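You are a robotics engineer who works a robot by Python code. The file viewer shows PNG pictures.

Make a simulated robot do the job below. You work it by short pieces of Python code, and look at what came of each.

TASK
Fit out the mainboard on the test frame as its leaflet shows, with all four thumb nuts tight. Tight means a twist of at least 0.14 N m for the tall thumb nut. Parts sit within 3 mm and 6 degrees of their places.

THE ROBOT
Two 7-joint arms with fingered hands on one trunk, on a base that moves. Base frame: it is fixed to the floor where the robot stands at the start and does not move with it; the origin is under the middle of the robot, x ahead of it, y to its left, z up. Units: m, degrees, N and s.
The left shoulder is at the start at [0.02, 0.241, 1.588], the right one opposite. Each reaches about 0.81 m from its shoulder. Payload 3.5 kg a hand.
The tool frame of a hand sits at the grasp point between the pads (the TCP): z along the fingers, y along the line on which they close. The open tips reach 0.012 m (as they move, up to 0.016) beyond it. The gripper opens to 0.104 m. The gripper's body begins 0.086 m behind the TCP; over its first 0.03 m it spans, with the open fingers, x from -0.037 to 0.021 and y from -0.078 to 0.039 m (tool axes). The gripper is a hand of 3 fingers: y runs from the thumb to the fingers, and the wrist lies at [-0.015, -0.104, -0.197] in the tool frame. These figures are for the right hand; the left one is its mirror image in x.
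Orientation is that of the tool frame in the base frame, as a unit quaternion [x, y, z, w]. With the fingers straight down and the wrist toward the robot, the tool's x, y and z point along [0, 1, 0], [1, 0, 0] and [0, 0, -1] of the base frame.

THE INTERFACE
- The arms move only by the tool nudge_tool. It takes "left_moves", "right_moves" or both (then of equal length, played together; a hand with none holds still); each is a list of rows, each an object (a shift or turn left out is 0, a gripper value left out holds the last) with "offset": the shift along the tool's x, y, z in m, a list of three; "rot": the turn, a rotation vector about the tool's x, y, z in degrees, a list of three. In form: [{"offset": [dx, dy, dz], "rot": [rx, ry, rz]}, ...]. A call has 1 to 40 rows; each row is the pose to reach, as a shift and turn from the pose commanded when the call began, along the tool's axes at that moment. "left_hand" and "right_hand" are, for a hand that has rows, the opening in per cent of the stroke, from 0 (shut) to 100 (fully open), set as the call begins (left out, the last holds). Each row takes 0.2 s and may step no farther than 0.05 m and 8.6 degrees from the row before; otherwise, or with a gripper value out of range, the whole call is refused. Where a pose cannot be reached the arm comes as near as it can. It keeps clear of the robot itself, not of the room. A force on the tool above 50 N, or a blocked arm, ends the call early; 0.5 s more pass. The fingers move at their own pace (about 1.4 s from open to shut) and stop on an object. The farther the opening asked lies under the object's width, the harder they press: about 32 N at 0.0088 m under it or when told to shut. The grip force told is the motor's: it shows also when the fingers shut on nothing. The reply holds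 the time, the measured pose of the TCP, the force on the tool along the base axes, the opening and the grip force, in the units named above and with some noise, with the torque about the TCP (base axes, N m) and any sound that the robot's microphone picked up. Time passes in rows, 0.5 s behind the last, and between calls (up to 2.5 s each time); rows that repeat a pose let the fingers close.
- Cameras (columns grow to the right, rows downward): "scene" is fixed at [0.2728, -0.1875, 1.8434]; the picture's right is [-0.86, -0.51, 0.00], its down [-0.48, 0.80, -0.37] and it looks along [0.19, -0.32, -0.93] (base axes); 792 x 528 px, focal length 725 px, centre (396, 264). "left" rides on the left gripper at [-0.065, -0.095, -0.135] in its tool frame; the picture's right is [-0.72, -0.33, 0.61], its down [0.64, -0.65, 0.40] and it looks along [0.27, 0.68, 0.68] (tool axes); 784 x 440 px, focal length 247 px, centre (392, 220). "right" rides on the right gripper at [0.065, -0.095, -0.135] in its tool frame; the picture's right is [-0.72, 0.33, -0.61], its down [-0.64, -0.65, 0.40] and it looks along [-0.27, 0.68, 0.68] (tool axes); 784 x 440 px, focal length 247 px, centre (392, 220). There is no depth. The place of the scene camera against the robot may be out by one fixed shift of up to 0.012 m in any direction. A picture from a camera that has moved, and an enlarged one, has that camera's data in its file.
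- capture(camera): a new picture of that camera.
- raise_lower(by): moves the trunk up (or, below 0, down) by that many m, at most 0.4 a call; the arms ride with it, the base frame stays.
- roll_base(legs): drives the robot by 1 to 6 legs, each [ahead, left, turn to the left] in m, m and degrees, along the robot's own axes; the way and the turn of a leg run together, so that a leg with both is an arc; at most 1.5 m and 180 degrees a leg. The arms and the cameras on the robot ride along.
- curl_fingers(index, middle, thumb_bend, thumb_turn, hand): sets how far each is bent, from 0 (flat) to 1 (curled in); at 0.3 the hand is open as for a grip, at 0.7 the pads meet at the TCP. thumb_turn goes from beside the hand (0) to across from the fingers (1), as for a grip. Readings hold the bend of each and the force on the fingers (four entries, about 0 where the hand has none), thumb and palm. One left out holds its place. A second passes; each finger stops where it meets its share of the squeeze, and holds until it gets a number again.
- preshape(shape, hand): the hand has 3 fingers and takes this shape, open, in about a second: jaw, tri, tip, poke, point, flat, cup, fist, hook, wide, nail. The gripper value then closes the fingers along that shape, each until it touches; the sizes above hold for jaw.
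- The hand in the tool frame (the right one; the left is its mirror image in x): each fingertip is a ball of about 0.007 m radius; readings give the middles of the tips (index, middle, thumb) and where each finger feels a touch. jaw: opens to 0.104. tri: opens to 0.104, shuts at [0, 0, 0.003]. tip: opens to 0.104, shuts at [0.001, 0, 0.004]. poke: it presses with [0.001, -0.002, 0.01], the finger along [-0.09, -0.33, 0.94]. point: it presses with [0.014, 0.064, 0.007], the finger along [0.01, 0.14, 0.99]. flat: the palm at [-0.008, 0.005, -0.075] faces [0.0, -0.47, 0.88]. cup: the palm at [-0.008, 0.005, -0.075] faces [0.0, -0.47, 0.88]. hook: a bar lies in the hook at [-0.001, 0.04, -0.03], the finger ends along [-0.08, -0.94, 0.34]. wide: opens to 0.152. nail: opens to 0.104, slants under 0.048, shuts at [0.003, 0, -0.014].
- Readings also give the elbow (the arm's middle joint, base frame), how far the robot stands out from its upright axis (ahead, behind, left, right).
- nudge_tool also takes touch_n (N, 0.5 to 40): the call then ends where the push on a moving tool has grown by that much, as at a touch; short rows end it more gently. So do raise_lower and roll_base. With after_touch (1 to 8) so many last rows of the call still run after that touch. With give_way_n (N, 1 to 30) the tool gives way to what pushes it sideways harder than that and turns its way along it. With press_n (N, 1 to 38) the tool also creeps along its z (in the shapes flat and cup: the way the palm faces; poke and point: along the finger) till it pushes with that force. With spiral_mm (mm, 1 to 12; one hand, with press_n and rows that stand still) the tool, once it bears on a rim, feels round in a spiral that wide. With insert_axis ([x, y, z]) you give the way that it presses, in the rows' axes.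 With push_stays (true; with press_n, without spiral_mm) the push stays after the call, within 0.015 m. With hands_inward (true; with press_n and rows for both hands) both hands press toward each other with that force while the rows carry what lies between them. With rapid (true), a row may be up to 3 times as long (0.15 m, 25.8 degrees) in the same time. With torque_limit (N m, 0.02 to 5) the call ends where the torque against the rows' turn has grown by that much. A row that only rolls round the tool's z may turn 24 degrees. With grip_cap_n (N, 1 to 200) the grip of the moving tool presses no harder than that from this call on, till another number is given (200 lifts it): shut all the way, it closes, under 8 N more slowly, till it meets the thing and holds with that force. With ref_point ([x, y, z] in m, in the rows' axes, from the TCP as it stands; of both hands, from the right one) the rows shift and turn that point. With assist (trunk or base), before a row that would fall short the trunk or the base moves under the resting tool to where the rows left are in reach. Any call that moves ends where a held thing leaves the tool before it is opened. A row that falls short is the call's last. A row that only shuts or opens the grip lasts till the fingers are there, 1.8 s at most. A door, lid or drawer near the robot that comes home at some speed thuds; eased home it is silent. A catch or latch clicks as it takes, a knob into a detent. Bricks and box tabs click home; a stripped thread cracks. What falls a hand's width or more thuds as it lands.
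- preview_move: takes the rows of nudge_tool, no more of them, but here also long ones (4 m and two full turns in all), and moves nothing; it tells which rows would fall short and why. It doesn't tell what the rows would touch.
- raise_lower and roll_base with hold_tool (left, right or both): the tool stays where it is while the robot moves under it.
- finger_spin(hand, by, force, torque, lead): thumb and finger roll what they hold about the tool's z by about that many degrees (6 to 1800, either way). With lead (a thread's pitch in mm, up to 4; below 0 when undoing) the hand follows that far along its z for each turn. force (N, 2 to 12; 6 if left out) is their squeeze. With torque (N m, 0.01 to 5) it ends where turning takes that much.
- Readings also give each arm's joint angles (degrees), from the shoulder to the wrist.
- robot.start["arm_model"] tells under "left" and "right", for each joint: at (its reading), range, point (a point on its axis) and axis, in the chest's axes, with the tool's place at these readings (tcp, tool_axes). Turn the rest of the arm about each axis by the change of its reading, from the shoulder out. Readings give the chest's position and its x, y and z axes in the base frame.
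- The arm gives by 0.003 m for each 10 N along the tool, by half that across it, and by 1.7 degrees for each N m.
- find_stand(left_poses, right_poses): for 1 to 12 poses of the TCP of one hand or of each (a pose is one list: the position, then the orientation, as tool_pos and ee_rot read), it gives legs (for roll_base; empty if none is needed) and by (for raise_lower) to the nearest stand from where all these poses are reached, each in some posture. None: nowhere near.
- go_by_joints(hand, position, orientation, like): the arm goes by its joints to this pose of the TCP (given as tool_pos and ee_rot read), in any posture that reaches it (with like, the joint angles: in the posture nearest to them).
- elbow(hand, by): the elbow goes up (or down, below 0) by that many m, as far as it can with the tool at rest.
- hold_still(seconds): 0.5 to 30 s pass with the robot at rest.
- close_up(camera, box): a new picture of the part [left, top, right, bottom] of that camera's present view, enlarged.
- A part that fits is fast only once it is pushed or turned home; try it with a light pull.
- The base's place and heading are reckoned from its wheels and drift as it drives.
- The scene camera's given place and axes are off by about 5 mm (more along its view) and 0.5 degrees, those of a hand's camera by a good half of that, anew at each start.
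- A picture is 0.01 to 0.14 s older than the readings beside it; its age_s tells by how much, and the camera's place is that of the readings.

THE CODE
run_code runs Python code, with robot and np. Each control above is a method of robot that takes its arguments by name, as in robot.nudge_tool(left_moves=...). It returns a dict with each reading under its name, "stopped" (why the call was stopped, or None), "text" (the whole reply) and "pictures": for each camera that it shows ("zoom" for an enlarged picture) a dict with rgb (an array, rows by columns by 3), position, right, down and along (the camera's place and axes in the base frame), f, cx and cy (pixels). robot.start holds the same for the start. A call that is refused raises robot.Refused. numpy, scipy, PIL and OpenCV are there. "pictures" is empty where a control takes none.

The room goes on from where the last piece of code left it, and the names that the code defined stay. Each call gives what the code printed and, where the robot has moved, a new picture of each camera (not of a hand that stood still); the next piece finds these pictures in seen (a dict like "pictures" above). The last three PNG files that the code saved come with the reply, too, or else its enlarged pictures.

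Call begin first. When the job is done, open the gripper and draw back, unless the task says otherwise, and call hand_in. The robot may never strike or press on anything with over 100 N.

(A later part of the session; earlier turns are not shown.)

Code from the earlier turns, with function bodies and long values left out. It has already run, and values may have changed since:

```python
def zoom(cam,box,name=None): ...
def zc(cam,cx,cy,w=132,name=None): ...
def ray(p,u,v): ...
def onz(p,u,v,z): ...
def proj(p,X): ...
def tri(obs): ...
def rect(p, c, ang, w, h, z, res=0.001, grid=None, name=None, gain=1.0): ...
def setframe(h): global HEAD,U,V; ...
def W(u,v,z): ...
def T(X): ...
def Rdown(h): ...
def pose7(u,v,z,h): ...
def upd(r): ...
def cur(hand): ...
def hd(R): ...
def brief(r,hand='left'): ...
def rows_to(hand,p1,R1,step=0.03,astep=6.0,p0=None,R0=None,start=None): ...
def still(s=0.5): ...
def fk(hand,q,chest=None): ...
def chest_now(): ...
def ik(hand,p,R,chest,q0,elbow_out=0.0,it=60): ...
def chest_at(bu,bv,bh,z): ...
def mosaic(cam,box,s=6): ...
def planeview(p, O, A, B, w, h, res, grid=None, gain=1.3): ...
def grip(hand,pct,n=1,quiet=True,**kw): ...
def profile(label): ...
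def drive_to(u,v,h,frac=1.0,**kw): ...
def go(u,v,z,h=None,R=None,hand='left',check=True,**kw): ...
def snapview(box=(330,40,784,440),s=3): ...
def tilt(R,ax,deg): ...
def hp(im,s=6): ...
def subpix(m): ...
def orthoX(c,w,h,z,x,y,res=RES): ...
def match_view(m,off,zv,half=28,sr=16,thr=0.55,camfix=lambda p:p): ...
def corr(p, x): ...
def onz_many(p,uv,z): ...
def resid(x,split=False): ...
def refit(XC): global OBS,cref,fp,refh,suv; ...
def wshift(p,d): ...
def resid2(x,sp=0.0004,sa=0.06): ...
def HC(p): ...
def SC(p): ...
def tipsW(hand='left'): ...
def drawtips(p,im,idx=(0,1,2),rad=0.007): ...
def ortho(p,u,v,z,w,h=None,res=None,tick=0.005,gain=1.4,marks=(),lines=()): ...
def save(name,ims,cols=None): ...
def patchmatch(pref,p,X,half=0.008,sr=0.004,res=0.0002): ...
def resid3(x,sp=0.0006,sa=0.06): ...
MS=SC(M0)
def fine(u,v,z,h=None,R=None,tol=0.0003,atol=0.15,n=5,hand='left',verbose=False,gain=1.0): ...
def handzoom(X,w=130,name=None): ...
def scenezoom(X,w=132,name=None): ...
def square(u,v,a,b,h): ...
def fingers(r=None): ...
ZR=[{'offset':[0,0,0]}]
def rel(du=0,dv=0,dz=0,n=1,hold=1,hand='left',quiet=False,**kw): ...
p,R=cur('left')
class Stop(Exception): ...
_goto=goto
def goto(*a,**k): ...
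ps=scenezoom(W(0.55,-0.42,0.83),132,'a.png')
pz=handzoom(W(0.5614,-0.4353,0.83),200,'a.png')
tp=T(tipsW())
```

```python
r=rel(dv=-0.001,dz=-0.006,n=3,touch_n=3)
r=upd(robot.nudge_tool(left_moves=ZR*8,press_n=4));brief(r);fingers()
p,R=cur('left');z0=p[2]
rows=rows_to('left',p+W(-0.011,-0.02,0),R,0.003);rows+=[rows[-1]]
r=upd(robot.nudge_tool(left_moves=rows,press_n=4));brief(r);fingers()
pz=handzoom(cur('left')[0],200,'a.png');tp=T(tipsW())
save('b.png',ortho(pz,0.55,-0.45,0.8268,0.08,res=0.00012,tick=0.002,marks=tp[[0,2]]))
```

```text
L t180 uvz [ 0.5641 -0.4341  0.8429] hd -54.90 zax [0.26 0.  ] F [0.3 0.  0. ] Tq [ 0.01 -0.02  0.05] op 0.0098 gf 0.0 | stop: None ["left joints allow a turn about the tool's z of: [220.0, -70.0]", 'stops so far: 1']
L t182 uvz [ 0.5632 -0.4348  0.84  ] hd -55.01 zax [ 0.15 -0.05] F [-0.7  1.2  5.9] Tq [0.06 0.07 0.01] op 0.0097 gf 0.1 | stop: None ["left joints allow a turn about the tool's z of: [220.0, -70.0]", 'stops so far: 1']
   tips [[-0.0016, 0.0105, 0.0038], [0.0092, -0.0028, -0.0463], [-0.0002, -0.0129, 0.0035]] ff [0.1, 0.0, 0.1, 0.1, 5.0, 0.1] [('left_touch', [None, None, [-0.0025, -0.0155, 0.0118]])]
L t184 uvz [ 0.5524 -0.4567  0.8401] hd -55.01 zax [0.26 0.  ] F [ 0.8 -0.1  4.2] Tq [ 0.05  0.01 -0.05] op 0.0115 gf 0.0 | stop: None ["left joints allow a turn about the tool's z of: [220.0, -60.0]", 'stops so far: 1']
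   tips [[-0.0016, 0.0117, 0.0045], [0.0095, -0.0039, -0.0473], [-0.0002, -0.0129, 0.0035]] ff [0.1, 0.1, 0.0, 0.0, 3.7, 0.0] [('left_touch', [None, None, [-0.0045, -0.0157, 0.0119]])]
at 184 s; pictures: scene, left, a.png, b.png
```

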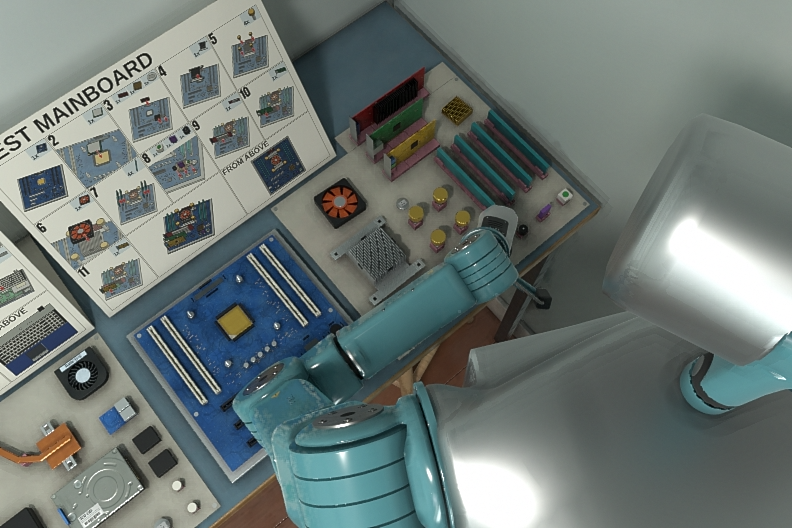

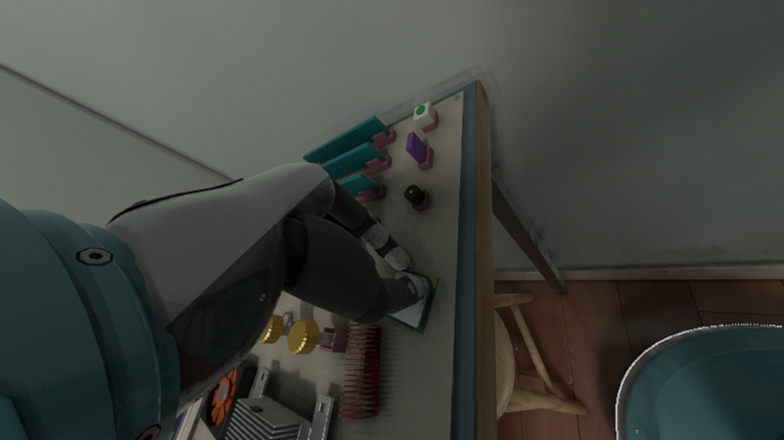

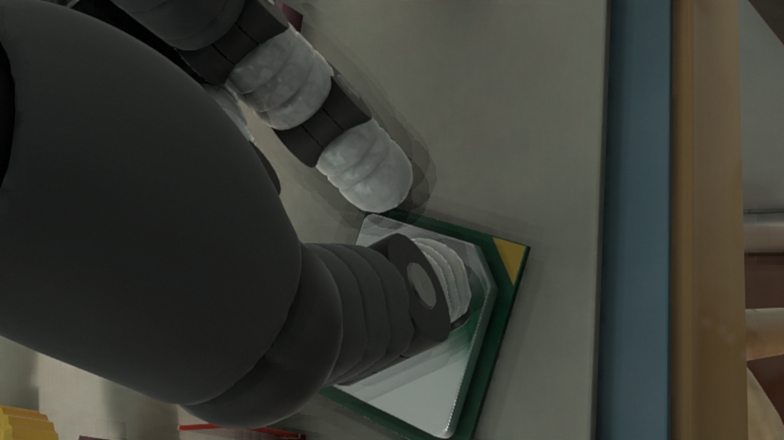

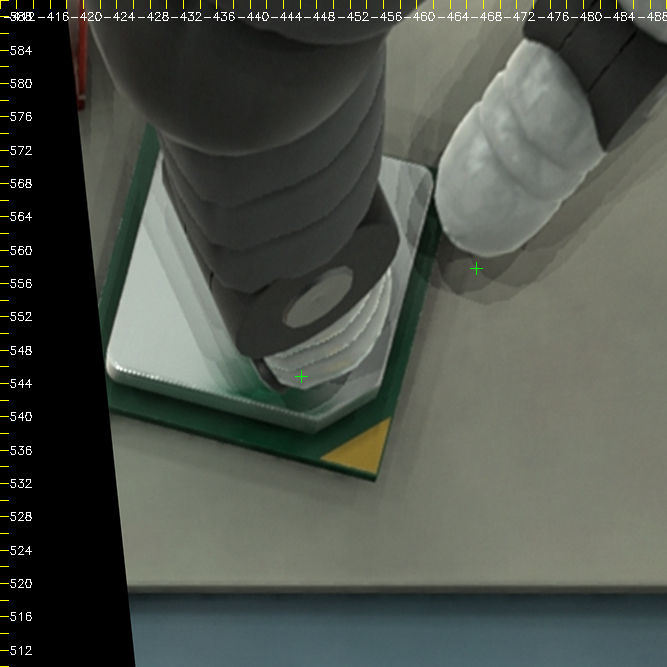

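```python
r=rel(dz=0.07,n=4)
r=upd(robot.preshape(shape='point',hand='left'));fingers()
def tool_for_tip(Xt,R,tip): return Xt-R@np.array(tip)
R=Rdown(-70);tip=r['left_fingertips'][0]
X=T(tool_for_tip(W(0.5555,-0.4405,0.90),R,tip));r=go(*X,R=R)
X=T(tool_for_tip(W(0.5555,-0.4405,0.845),R,tip));r=go(*X,R=R,step=0.012,hold=2)
tp=T(tipsW());print(tp)
pz=handzoom(W(0.5555,-0.4405,0.83),200,'a.png')
save('b.png',ortho(pz,0.55,-0.45,0.8268,0.08,res=0.00012,tick=0.002,marks=tp[[0]]))
```

```text
L t185 uvz [ 0.5508 -0.4547  0.907 ] hd -55.01 zax [ 0.15 -0.05] F [-0.3 -0.9 -0.2] Tq [-0.02  0.03  0.03] op 0.0115 gf 0.0 | stop: None ["left joints allow a turn about the tool's z of: [230.0, -50.0]", 'stops so far: 1']
   tips [[-0.014, 0.0657, -0.0023], [0.01, -0.0072, -0.0545], [-0.0191, 0.0334, -0.0274]] ff [0.0, 0.0, 0.0, 0.1, 0.0, 0.1] []
L t188 uvz [ 0.5484 -0.3727  0.8975] hd -69.97 zax [-0.4  0.1] F [0.5 0.3 0.2] Tq [ 0.01 -0.01 -0.01] op 0.0 gf 0.0 | stop: None ["left joints allow a turn about the tool's z of: [240.0, -70.0]", 'stops so far: 1']
L t190 uvz [ 0.5452 -0.3735  0.8421] hd -69.96 zax [0.03 0.25] F [ 0.2  0.9 -0.7] Tq [-0.01 -0.    0.  ] op 0.0 gf 0.0 | stop: None ["left joints allow a turn about the tool's z of: [240.0, -90.0]", 'stops so far: 1']
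[[ 0.5531 -0.4368  0.8421]
 [ 0.5519 -0.3637  0.9003]
 [ 0.5381 -0.4086  0.8686]]
at 190 s; pictures: scene, left, a.png, b.png
```

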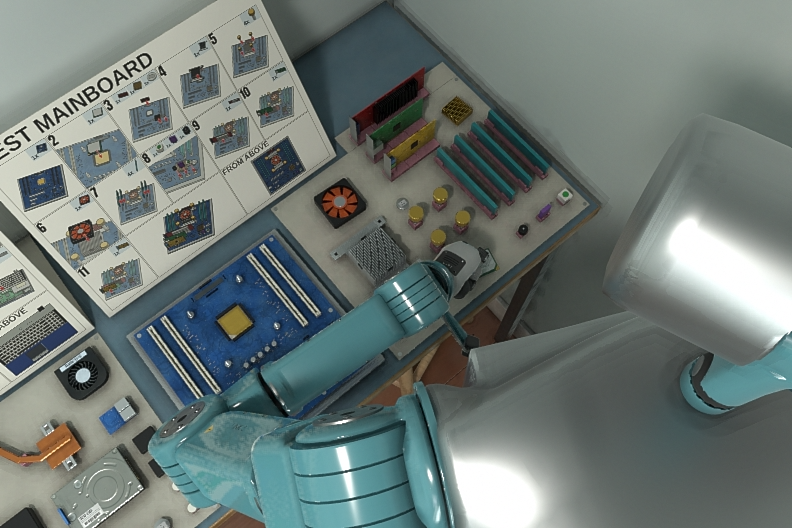

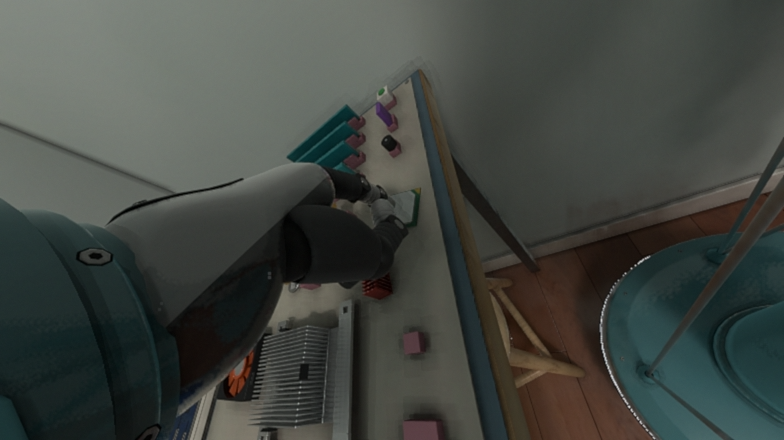

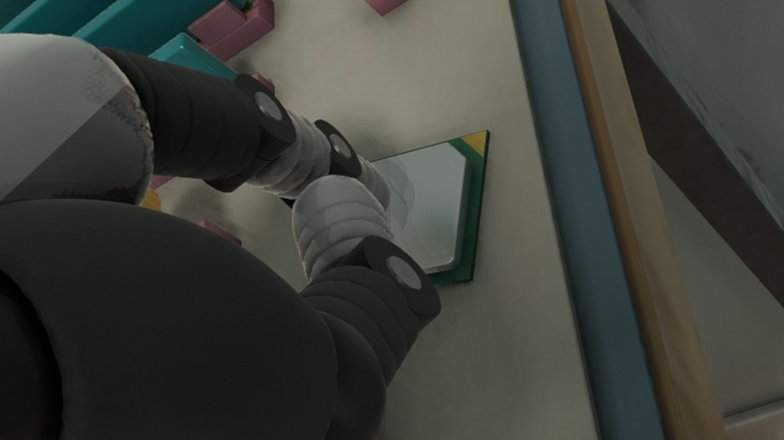

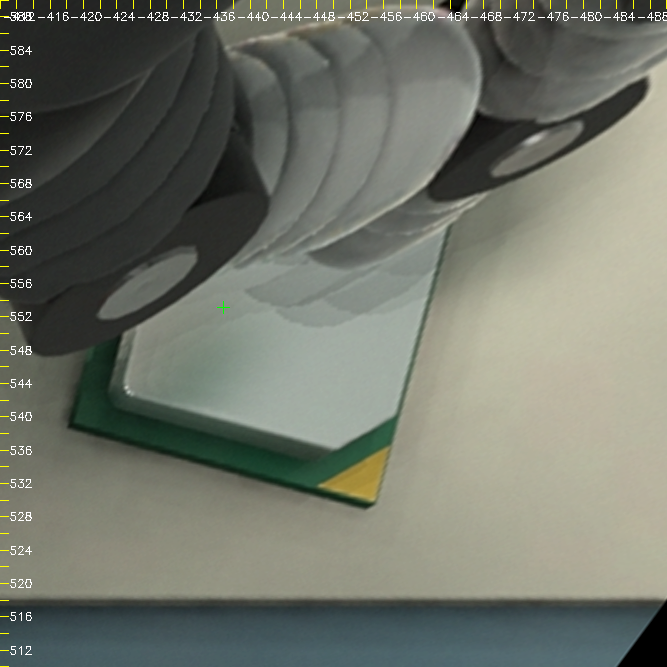

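```python
r=rel(dv=-0.003,dz=-0.004,n=2,touch_n=2)
r=upd(robot.nudge_tool(left_moves=ZR*8,press_n=3));brief(r);fingers()
p,R=cur('left')
rows=rows_to('left',p+W(-0.003,-0.022,0),R,0.003);rows+=[rows[-1]]
r=upd(robot.nudge_tool(left_moves=rows,press_n=3));brief(r);fingers()
r=rel(dz=0.07,n=5)
pz=handzoom(W(0.55,-0.46,0.83),200,'a.png')
save('b.png',ortho(pz,0.55,-0.46,0.8268,0.08,res=0.00012,tick=0.002))
```

```text
L t191 uvz [ 0.5456 -0.3778  0.8406] hd -69.96 zax [0.18 0.18] F [0.3 0.5 0.4] Tq [-0.01 -0.   -0.02] op 0.0 gf 0.0 | stop: None ["left joints allow a turn about the tool's z of: [240.0, -90.0]", 'stops so far: 1']
L t193 uvz [ 0.5453 -0.3781  0.832 ] hd -69.96 zax [ 0.18 -0.18] F [-0.3 -0.2  3.2] Tq [-0.12 -0.01 -0.01] op 0.0 gf 0.0 | stop: None ["left joints allow a turn about the tool's z of: [240.0, -90.0]", 'stops so far: 1']
   tips [[-0.0142, 0.0622, -0.0003], [0.0098, -0.0071, -0.0582], [-0.0186, 0.0304, -0.0267]] ff [2.1, 0.0, 0.0, 0.1, 0.0, 0.0] [('left_touch', [[-0.0139, 0.0627, 0.0053], None, None])]
L t195 uvz [ 0.5421 -0.4019  0.8316] hd -69.96 zax [ 0.18 -0.18] F [-0.  -1.2  1.5] Tq [-0.11  0.01  0.  ] op 0.0 gf 0.0 | stop: None ["left joints allow a turn about the tool's z of: [230.0, -80.0]", 'stops so far: 1']
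   tips [[-0.0142, 0.0622, -0.0003], [0.0098, -0.0071, -0.0582], [-0.0186, 0.0304, -0.0267]] ff [1.9, 0.0, 0.1, 0.0, 0.1, 0.0] [('left_touch', [[-0.0137, 0.062, 0.0065], None, None])]
L t196 uvz [ 0.5411 -0.4019  0.9022] hd -69.96 zax [0.11 0.04] F [-0.3 -0.3 -0.5] Tq [0.01 0.01 0.  ] op 0.0961 gf 0.1 | stop: None ["left joints allow a turn about the tool's z of: [230.0, -70.0]", 'stops so far: 1']
at 196 s; pictures: scene, left, a.png, b.png
```

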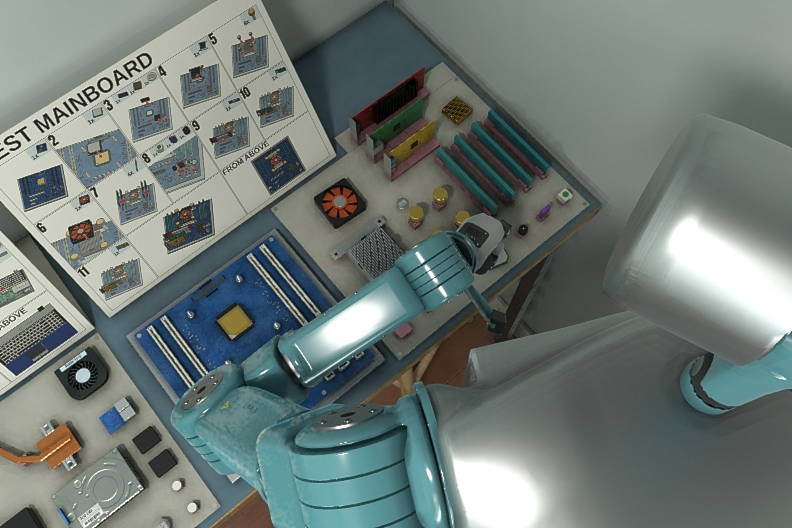

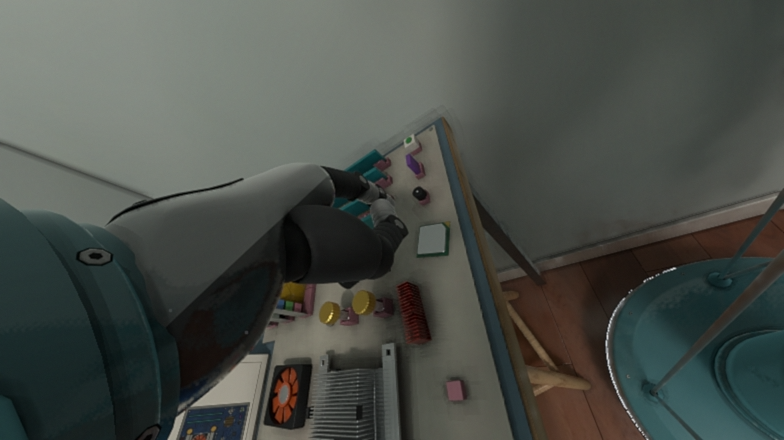

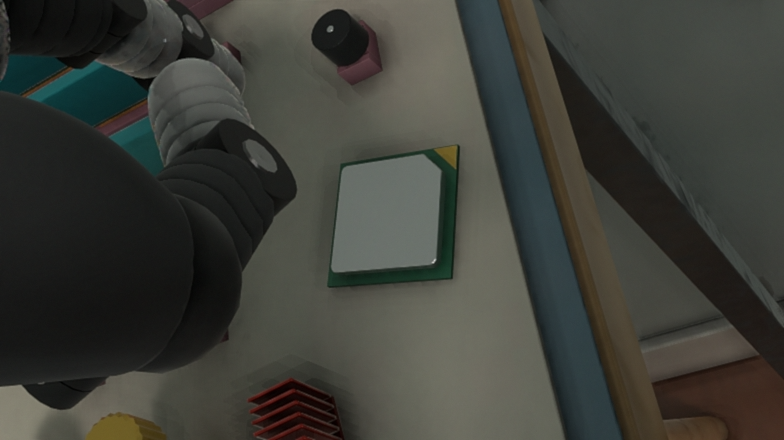

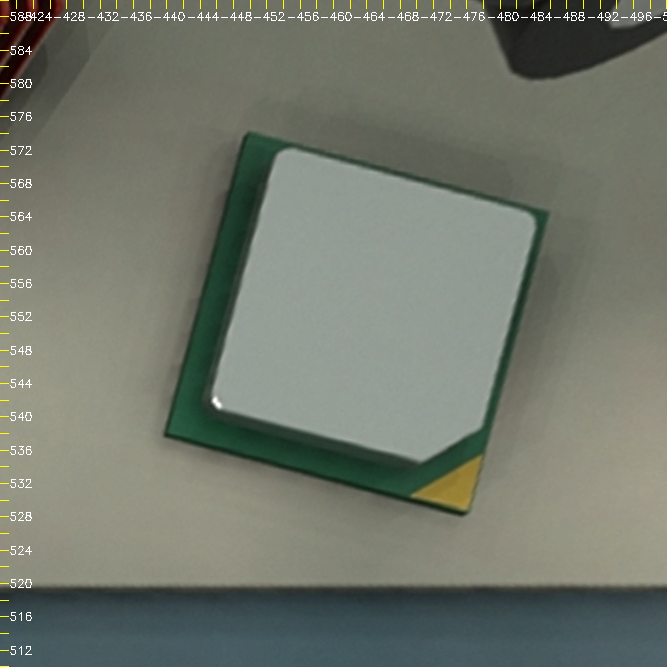

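```python
r=upd(robot.preshape(shape='nail',hand='left'));r=grip('left',45.5,n=5,quiet=False);fingers()
r=go(0.5513,-0.4625,0.90,-17,hold=2)
r=go(0.5513,-0.4625,0.84,-17,step=0.012,hold=3)
r=go(0.5513,-0.4622,0.822,-17,step=0.004,hold=3,touch_n=3)
r=upd(robot.nudge_tool(left_moves=ZR*8,press_n=3));brief(r);fingers()
pz=handzoom(W(0.5492,-0.4632,0.83),160,'a.png');tp=T(tipsW())
save('b.png',ortho(pz,0.55,-0.46,0.8268,0.08,res=0.00012,tick=0.002,marks=tp[[0,2]],lines=[tp[[0,2]]]))
```

```text
L t200 uvz [ 0.5412 -0.4019  0.9018] hd -69.96 zax [0.11 0.04] F [-0.3 -0.3  0.3] Tq [0.02 0.01 0.03] op 0.0479 gf 0.0 | stop: None ["left joints allow a turn about the tool's z of: [230.0, -70.0]", 'stops so far: 1']
   tips [[-0.0011, 0.03, -0.0143], [0.0083, -0.0037, -0.0476], [-0.0009, -0.0312, -0.0145]] ff [0.0, 0.1, 0.0, 0.0, 0.1, 0.0] []
L t202 uvz [ 0.5524 -0.4621  0.9008] hd -16.67 zax [-0.17  0.32] F [ 1.3  0.3 -0.5] Tq [ 0.01  0.   -0.01] op 0.0479 gf 0.0 | stop: None ["left joints allow a turn about the tool's z of: [260.0, -20.0]", 'stops so far: 1']
L t204 uvz [ 0.5514 -0.4633  0.839 ] hd -17.34 zax [-0.08 -0.41] F [-1.3 -0.5  0. ] Tq [ 0.03  0.01 -0.01] op 0.0479 gf 0.0 | stop: None ["left joints allow a turn about the tool's z of: [260.0, -20.0]", 'stops so far: 1']
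L t206 uvz [ 0.552  -0.4623  0.8228] hd -16.83 zax [0.24 0.08] F [-0.5 -0.2  0.3] Tq [ 0.02  0.02 -0.03] op 0.0479 gf 0.0 | stop: None ["left joints allow a turn about the tool's z of: [250.0, -20.0]", 'stops so far: 1']
L t208 uvz [ 0.5511 -0.4624  0.8167] hd -16.83 zax [0.24 0.08] F [-0.4  0.7  2.5] Tq [ 0.02  0.07 -0.03] op 0.0467 gf 0.1 | stop: None ["left joints allow a turn about the tool's z of: [250.0, -20.0]", 'stops so far: 1']
   tips [[-0.0011, 0.03, -0.0143], [0.0083, -0.0037, -0.0476], [-0.0009, -0.0312, -0.0145]] ff [0.2, 0.0, 0.0, 0.1, 2.3, 0.1] [('left_touch', [None, None, [0.0026, -0.0256, -0.0058]])]
at 208 s; pictures: scene, left, a.png, b.png
```

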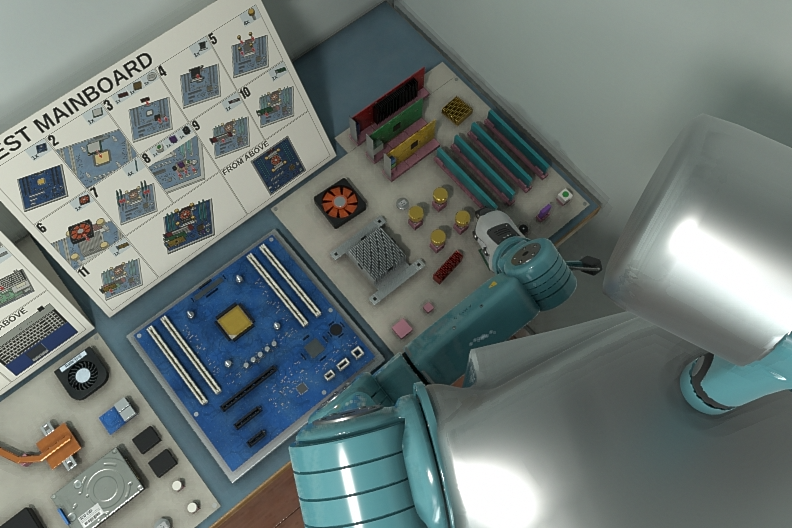

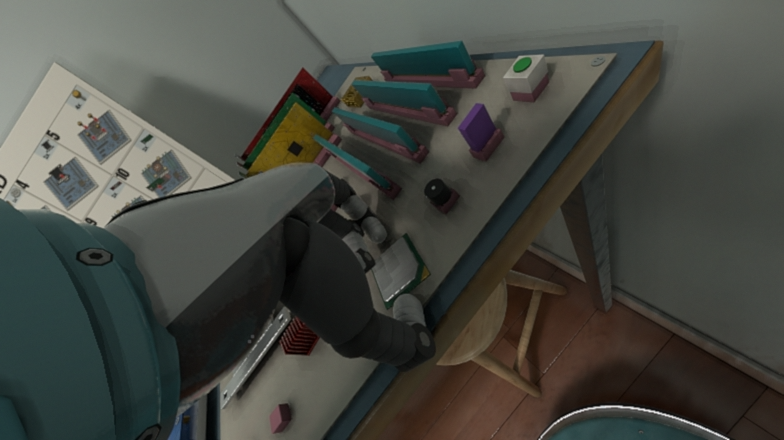

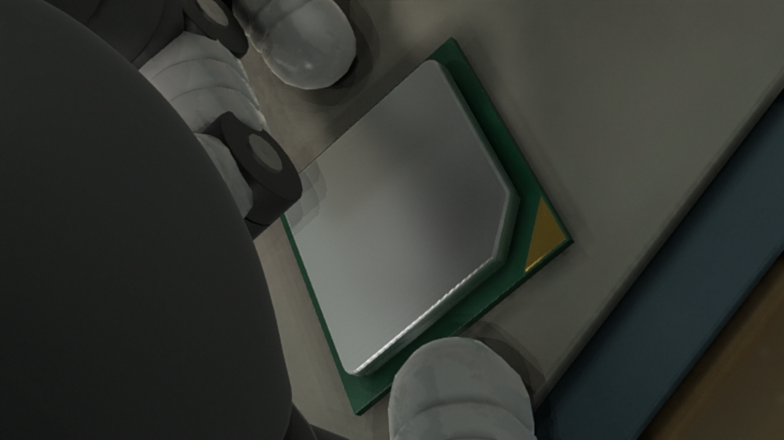

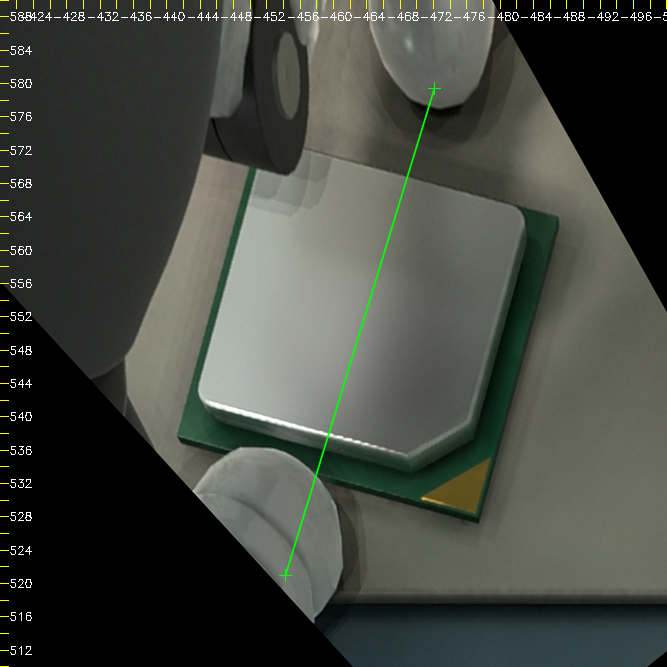

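```python
r=upd(robot.nudge_tool(left_moves=[{'offset':[0,0,-0.003]},{'offset':[-0.002,-0.0005,-0.003],'rot':[0.2,0,-0.7]},{'offset':[-0.0043,-0.0005,-0.003],'rot':[0.45,0,-1.5]},{'offset':[-0.0043,-0.0005,-0.002],'rot':[0.45,0,-1.5]}]));brief(r)
r=upd(robot.nudge_tool(left_moves=ZR*8,press_n=3));brief(r);fingers()
r=upd(robot.nudge_tool(left_moves=ZR*12,left_hand=0,grip_cap_n=5,press_n=3));brief(r);fingers()
r=rel(dz=0.005,n=2);fingers()
ims=[]
for i in range(3):
    p,R=cur('left');pz=handzoom(p+R@np.array([0,0,-0.009]),130);ims.append(pz['rgb'][:,150:650])
    if i<2: r=still(3);fingers()
save('a.png',ims)
```

```text
L t209 uvz [ 0.5499 -0.4667  0.8184] hd -15.49 zax [-0.42  0.39] F [-0.2 -0.3  0.7] Tq [-0.01 -0.01  0.05] op 0.0471 gf 0.1 | stop: None ["left joints allow a turn about the tool's z of: [250.0, -10.0]", 'stops so far: 1']
L t210 uvz [ 0.5502 -0.4672  0.8163] hd -15.54 zax [-0.18  0.48] F [-0.3  0.3  3.6] Tq [-0.02 -0.02 -0.02] op 0.0471 gf 0.0 | stop: None ["left joints allow a turn about the tool's z of: [250.0, -10.0]", 'stops so far: 1']
   tips [[-0.0018, 0.0315, -0.0139], [0.0083, -0.0037, -0.0476], [-0.0014, -0.0314, -0.0143]] ff [1.7, 0.0, 0.0, 0.0, 1.4, 0.1] [('left_touch', [[-0.0042, 0.0281, -0.006], None, [0.0024, -0.025, -0.0063]])]
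L t213 uvz [ 0.5499 -0.467   0.8159] hd -15.65 zax [-0.17  0.48] F [-0.8 -0.5  3.1] Tq [ 0.   -0.03  0.  ] op 0.0325 gf 5.1 | stop: None ["left joints allow a turn about the tool's z of: [250.0, -10.0]", 'stops so far: 1']
   tips [[-0.002, 0.0224, -0.0134], [0.0086, -0.0016, -0.056], [-0.0018, -0.0252, -0.0145]] ff [8.5, 0.1, 0.0, 0.0, 6.5, 0.0] [('left_touch', [[0.001, 0.018, -0.0072], None, [0.0023, -0.0199, -0.0072]])]
L t214 uvz [ 0.5504 -0.4659  0.8204] hd -15.54 zax [-0.18  0.48] F [ 0.4  0.3 -0.1] Tq [-0.02  0.02  0.02] op 0.0323 gf 5.0 | stop: None ["left joints allow a turn about the tool's z of: [250.0, -10.0]", 'stops so far: 1']
   tips [[-0.002, 0.0224, -0.0134], [0.0086, -0.0016, -0.056], [-0.0018, -0.0252, -0.0145]] ff [5.2, 0.1, 0.0, 0.0, 5.2, 0.0] [('left_touch', [[0.0029, 0.0181, -0.0079], None, [0.003, -0.0191, -0.0064]])]
   tips [[-0.002, 0.0224, -0.0134], [0.0086, -0.0016, -0.056], [-0.0018, -0.0252, -0.0145]] ff [5.2, 0.0, 0.1, 0.0, 5.3, 0.0] [('left_touch', [[0.0032, 0.0179, -0.0082], None, [0.0027, -0.0192, -0.0069]])]
   tips [[-0.002, 0.0224, -0.0134], [0.0086, -0.0016, -0.056], [-0.0017, -0.0251, -0.0148]] ff [5.1, 0.1, 0.0, 0.0, 5.1, 0.1] [('left_touch', [[0.0026, 0.0174, -0.0078], None, [0.002, -0.0202, -0.0073]])]
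at 220 s; pictures: scene, left, a.png
```

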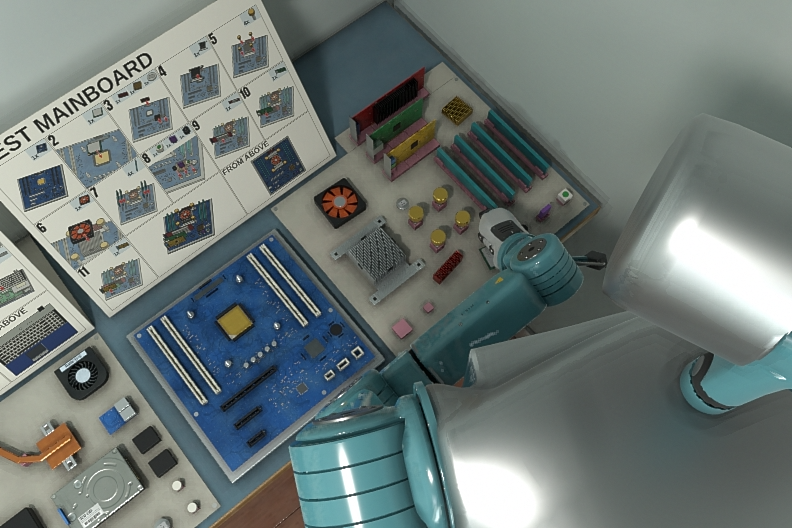

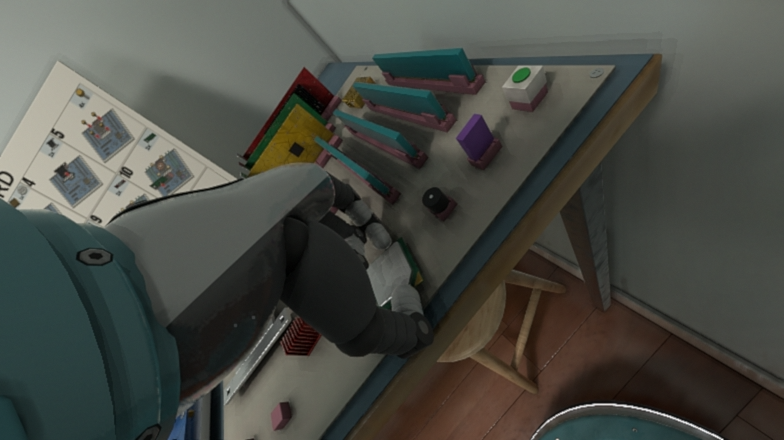

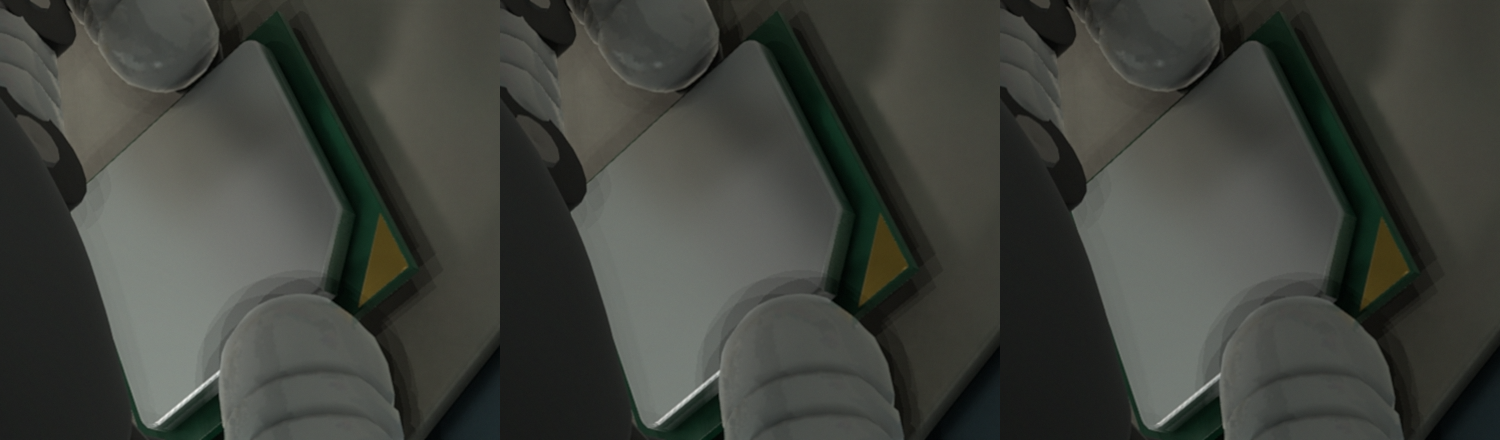

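```python
r=go(0.541,-0.44,0.8215,-90,step=0.004,astep=4);fingers()
p,R=cur('left');pz=handzoom(p+R@np.array([0,0,-0.009]),130,'a.png')
```

```text
L t224 uvz [ 0.5406 -0.4409  0.8208] hd -89.64 zax [ 0.32 -0.53] F [ 0.4  0.6 -0.6] Tq [0.01 0.03 0.04] op 0.0318 gf 5.1 | stop: None ["left joints allow a turn about the tool's z of: [190.0, -100.0]", 'stops so far: 1']
   tips [[-0.002, 0.0224, -0.0134], [0.0086, -0.0016, -0.056], [-0.0017, -0.0251, -0.0148]] ff [4.9, 0.0, 0.1, 0.0, 4.9, 0.0] [('left_touch', [[0.0028, 0.0175, -0.0079], None, [0.0021, -0.0194, -0.0076]])]
at 224 s; pictures: scene, left, a.png
```

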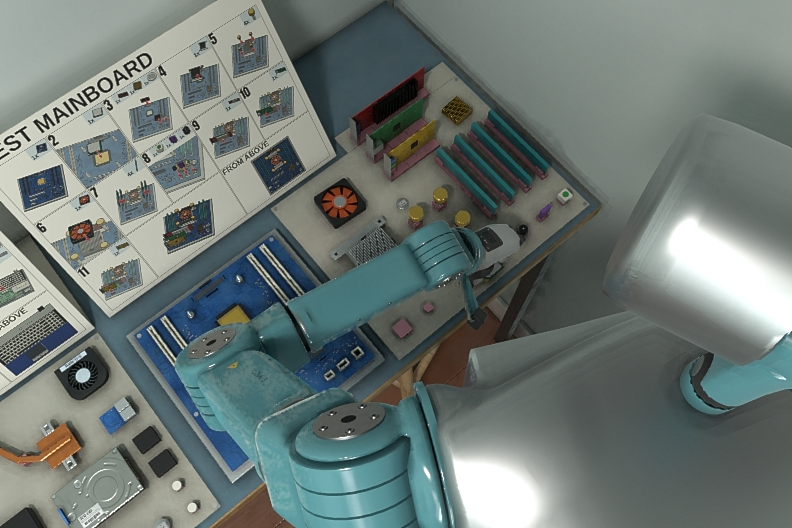

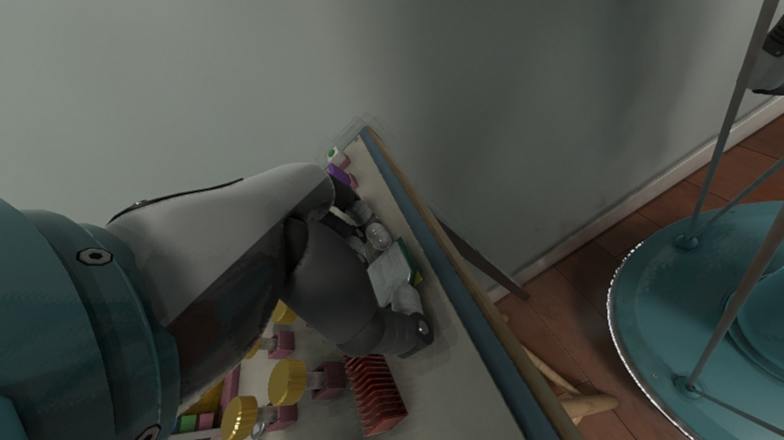

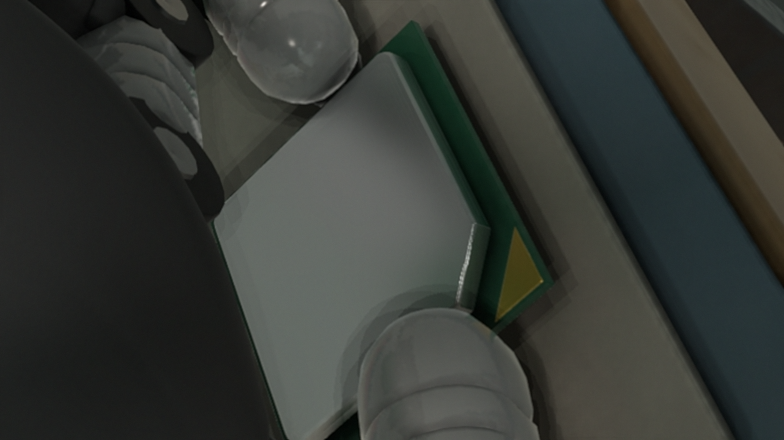

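```python
def path(pts,hand='left',step=0.015,astep=4,hold=1,quiet=False,check=True,**kw):
    p0,R0=cur(hand);rows=[];st=(p0,R0)
    for q in pts:
        R=st[1] if len(q)<4 or q[3] is None else (Rdown(q[3]) if np.isscalar(q[3]) else q[3])
        rows+=rows_to(hand,W(*q[:3]),R,q[4] if len(q)>4 else step,astep,p0,R0,st);st=(W(*q[:3]),R)
    rows+=[rows[-1]]*hold;assert len(rows)<=40,len(rows)
    if check:
        pv=robot.preview_move(**{hand+'_moves':rows})['text']
        if 'fall short' in pv: raise RuntimeError(pv)
    r=upd(robot.nudge_tool(**{hand+'_moves':rows},**kw))
    if not quiet or r['stopped']: brief(r,hand)
    if r['stopped'] and 'touch_n' not in kw: raise Stop(r['stopped'])
    return r
r=path([(0.540,-0.44,0.831,-90,0.005),(0.540,-0.34,0.831,-90,0.015),(0.548,-0.2845,0.831,-90,0.012),(0.548,-0.2845,0.8255,-90,0.003)]);fingers()
p,R=cur('left');pz=handzoom(p+R@np.array([0,0,-0.009]),160,'a.png');ps=scenezoom(p,132,'b.png')
```

```text
L t228 uvz [ 0.5473 -0.2851  0.826 ] hd -90.34 zax [-0.51  0.27] F [-0.4  0.2  0.2] Tq [-0.01 -0.01 -0.03] op 0.0318 gf 5.2 | stop: None ["left joints allow a turn about the tool's z of: [250.0, -130.0]", 'stops so far: 1']
   tips [[-0.002, 0.0224, -0.0134], [0.0086, -0.0016, -0.056], [-0.0017, -0.0251, -0.0148]] ff [5.0, 0.0, 0.1, 0.0, 5.0, 0.1] [('left_touch', [[0.003, 0.0182, -0.0083], None, [0.0017, -0.0203, -0.0075]])]
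at 228 s; pictures: scene, left, a.png, b.png
```

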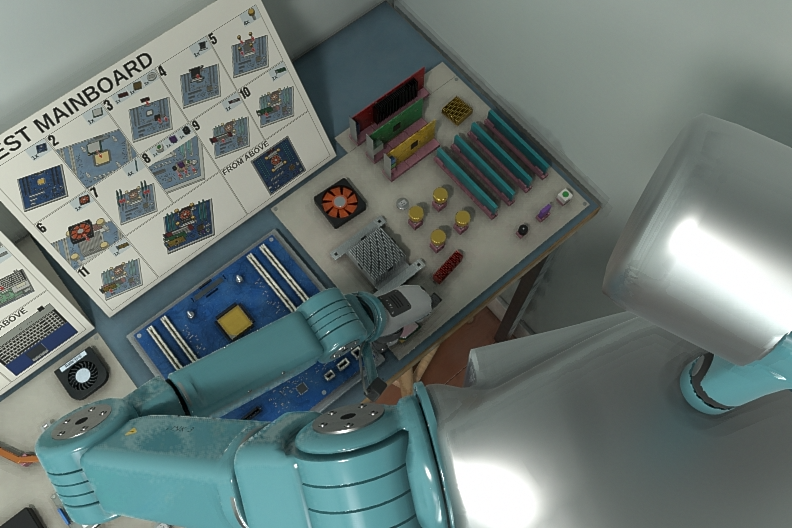

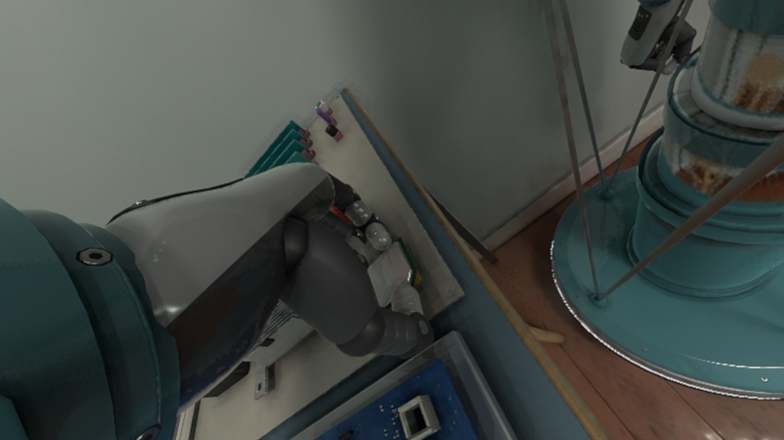

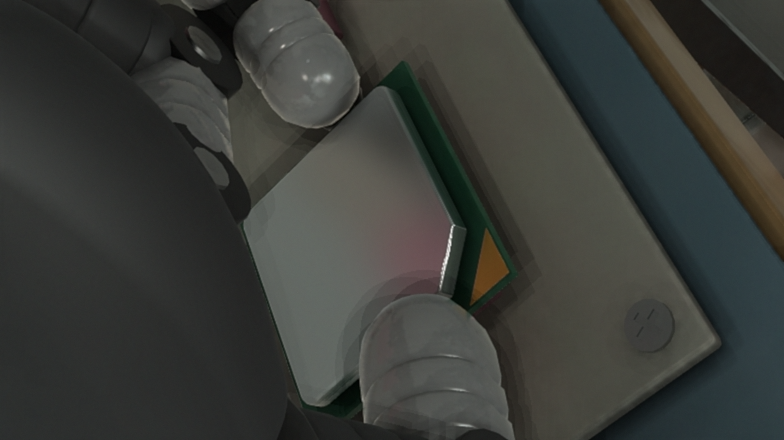

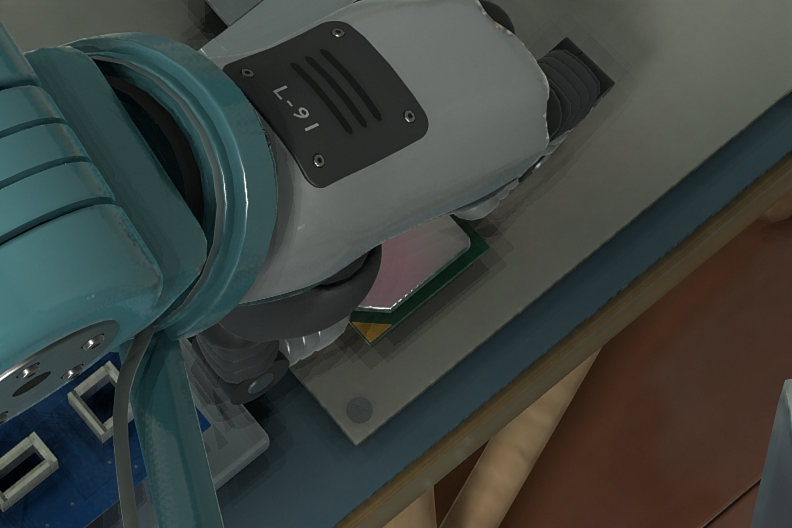

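```python
r=rel(dz=-0.003,n=3,touch_n=1.5);fingers()
r=grip('left',39,n=4,quiet=False);fingers()
r=rel(dz=0.05,n=6)
pz=handzoom(W(0.5507,-0.2834,0.834),160,'a.png')
save('b.png',ortho(pz,0.5507,-0.2834,0.8338,0.08,res=0.00012,tick=0.002,lines=[square(0.5507,-0.2834,0.0375,0.0375,0)]))
```

```text
L t230 uvz [ 0.5495 -0.2837  0.8255] hd -90.10 zax [-0.39  0.28] F [0.2 0.8 0.3] Tq [ 0.01  0.   -0.02] op 0.0319 gf 4.8 | stop: stopped in row 4 (left hand): the force on the tool changed by as much as was asked; the commanded pose now lies on the row's line, as far along as the tool got ["left joints allow a turn about the tool's z of: [250.0, -130.0]", 'stops so far: 1', "stopped in row 4 (left hand): the force on the tool changed by as much as was asked; the commanded pose now lies on the row's line, as far along as the tool got"]
   tips [[-0.002, 0.0224, -0.0134], [0.0086, -0.0016, -0.056], [-0.0013, -0.025, -0.0147]] ff [5.2, 0.1, 0.0, 0.1, 5.3, 0.0] [('left_touch', [[0.0033, 0.0185, -0.0083], None, [0.002, -0.0201, -0.0072]])]
L t231 uvz [ 0.5494 -0.2838  0.8255] hd -90.23 zax [-0.51  0.27] F [-0.5  0.2 -0.3] Tq [ 0.    0.   -0.02] op 0.0407 gf 0.0 | stop: None ["left joints allow a turn about the tool's z of: [250.0, -130.0]", 'stops so far: 1']
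   tips [[-0.001, 0.0269, -0.0136], [0.0103, -0.0038, -0.0473], [-0.0009, -0.0297, -0.0135]] ff [0.1, 0.0, 0.0, 0.1, 0.0, 0.0] []
L t233 uvz [ 0.5491 -0.284   0.8765] hd -90.23 zax [-0.38  0.17] F [0.6 0.1 0.5] Tq [-0.    0.01 -0.04] op 0.0407 gf 0.0 | stop: None ["left joints allow a turn about the tool's z of: [250.0, -110.0]", 'stops so far: 1']
at 233 s; pictures: scene, left, a.png, b.png
```

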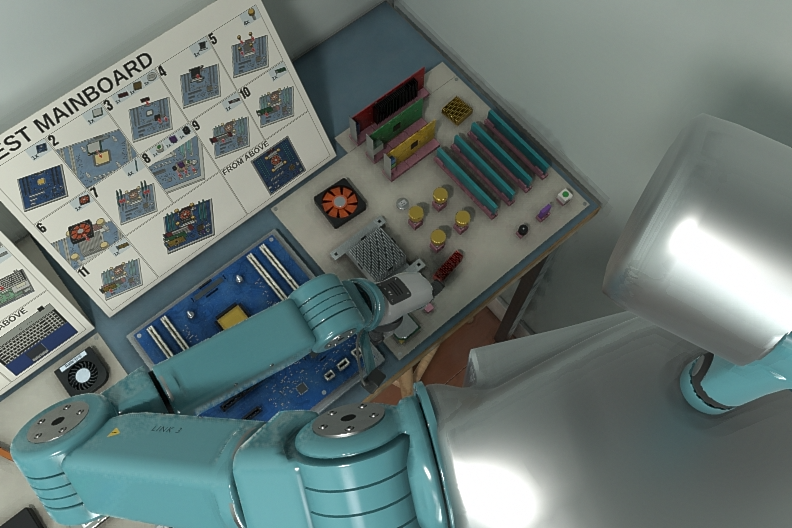

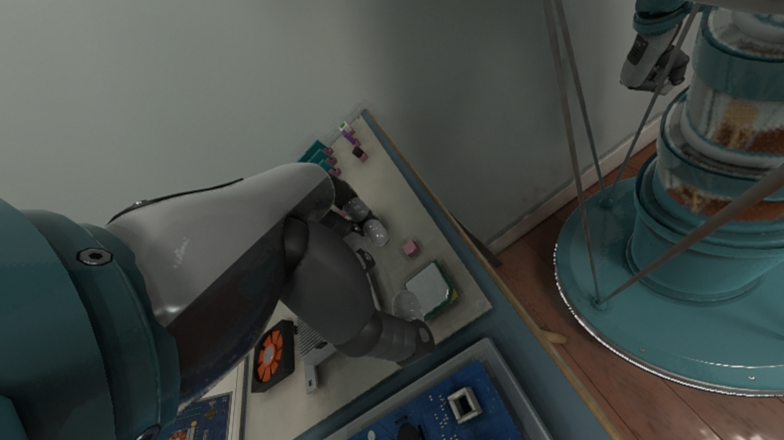

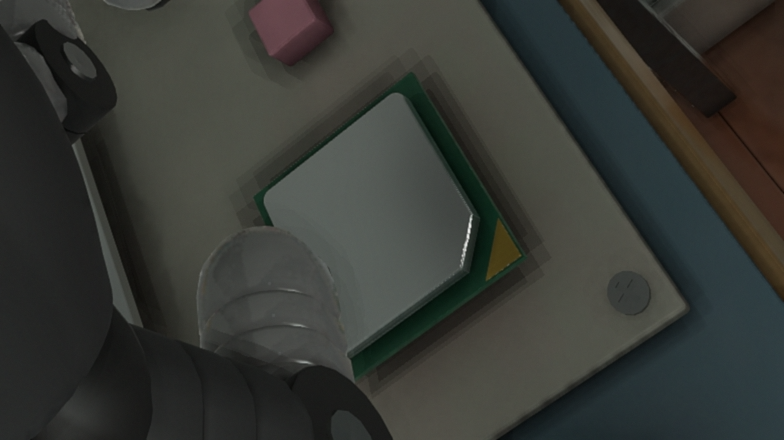

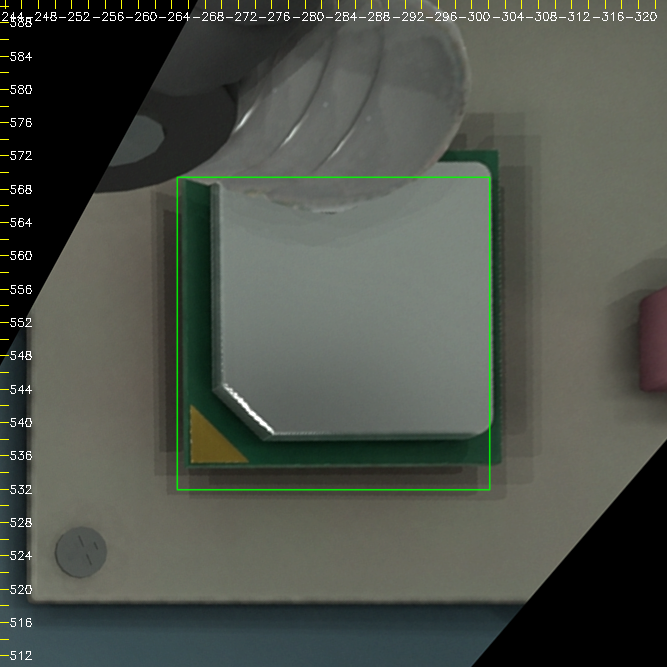

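```python
r=upd(robot.preshape(shape='jaw',hand='left'));r=grip('left',46,n=5,quiet=False);fingers()
r=path([(0.5525,-0.2848,0.85,-89.6,0.01)],hold=3)
r=path([(0.5525,-0.2848,0.833,-89.6,0.003)],hold=0,touch_n=2);fingers()
zt=cur('left')[0][2]
pz=handzoom(W(0.5507,-0.2834,0.834),160,'a.png')
```

```text
L t236 uvz [ 0.549  -0.2843  0.8762] hd -90.23 zax [-0.49  0.15] F [-0.1 -0.   0. ] Tq [ 0.01 -0.01 -0.01] op 0.0473 gf 0.0 | stop: None ["left joints allow a turn about the tool's z of: [250.0, -110.0]", 'stops so far: 1']
   tips [[-0.0051, 0.0311, 0.0036], [0.0106, 0.031, 0.0044], [-0.0002, -0.0321, 0.0034]] ff [0.0, 0.0, 0.0, 0.1, 0.1, 0.0] []
L t237 uvz [ 0.5519 -0.285   0.847 ] hd -89.64 zax [0. 0.] F [-0.4  0.3 -0.4] Tq [-0.04 -0.01 -0.03] op 0.0473 gf 0.1 | stop: None ["left joints allow a turn about the tool's z of: [250.0, -130.0]", 'stops so far: 1']
L t239 uvz [ 0.553  -0.2845  0.8348] hd -89.64 zax [-0.09 -0.13] F [ 0.5  0.2 -0.1] Tq [-0.03 -0.02  0.02] op 0.0474 gf 0.1 | stop: stopped in row 5 (left hand): the force on the tool changed by as much as was asked; the commanded pose now lies on the row's line, as far along as the tool got ["left joints allow a turn about the tool's z of: [250.0, -130.0]", 'stops so far: 1', "stopped in row 5 (left hand): the force on the tool changed by as much as was asked; the commanded pose now lies on the row's line, as far along as the tool got"]
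   tips [[-0.0051, 0.0311, 0.0036], [0.0106, 0.031, 0.0044], [-0.0002, -0.0321, 0.0034]] ff [0.3, 0.1, 0.0, 0.0, 0.0, 0.0] [('left_touch', [[-0.011, 0.032, 0.0125], None, None])]
at 239 s; pictures: scene, left, a.png
```

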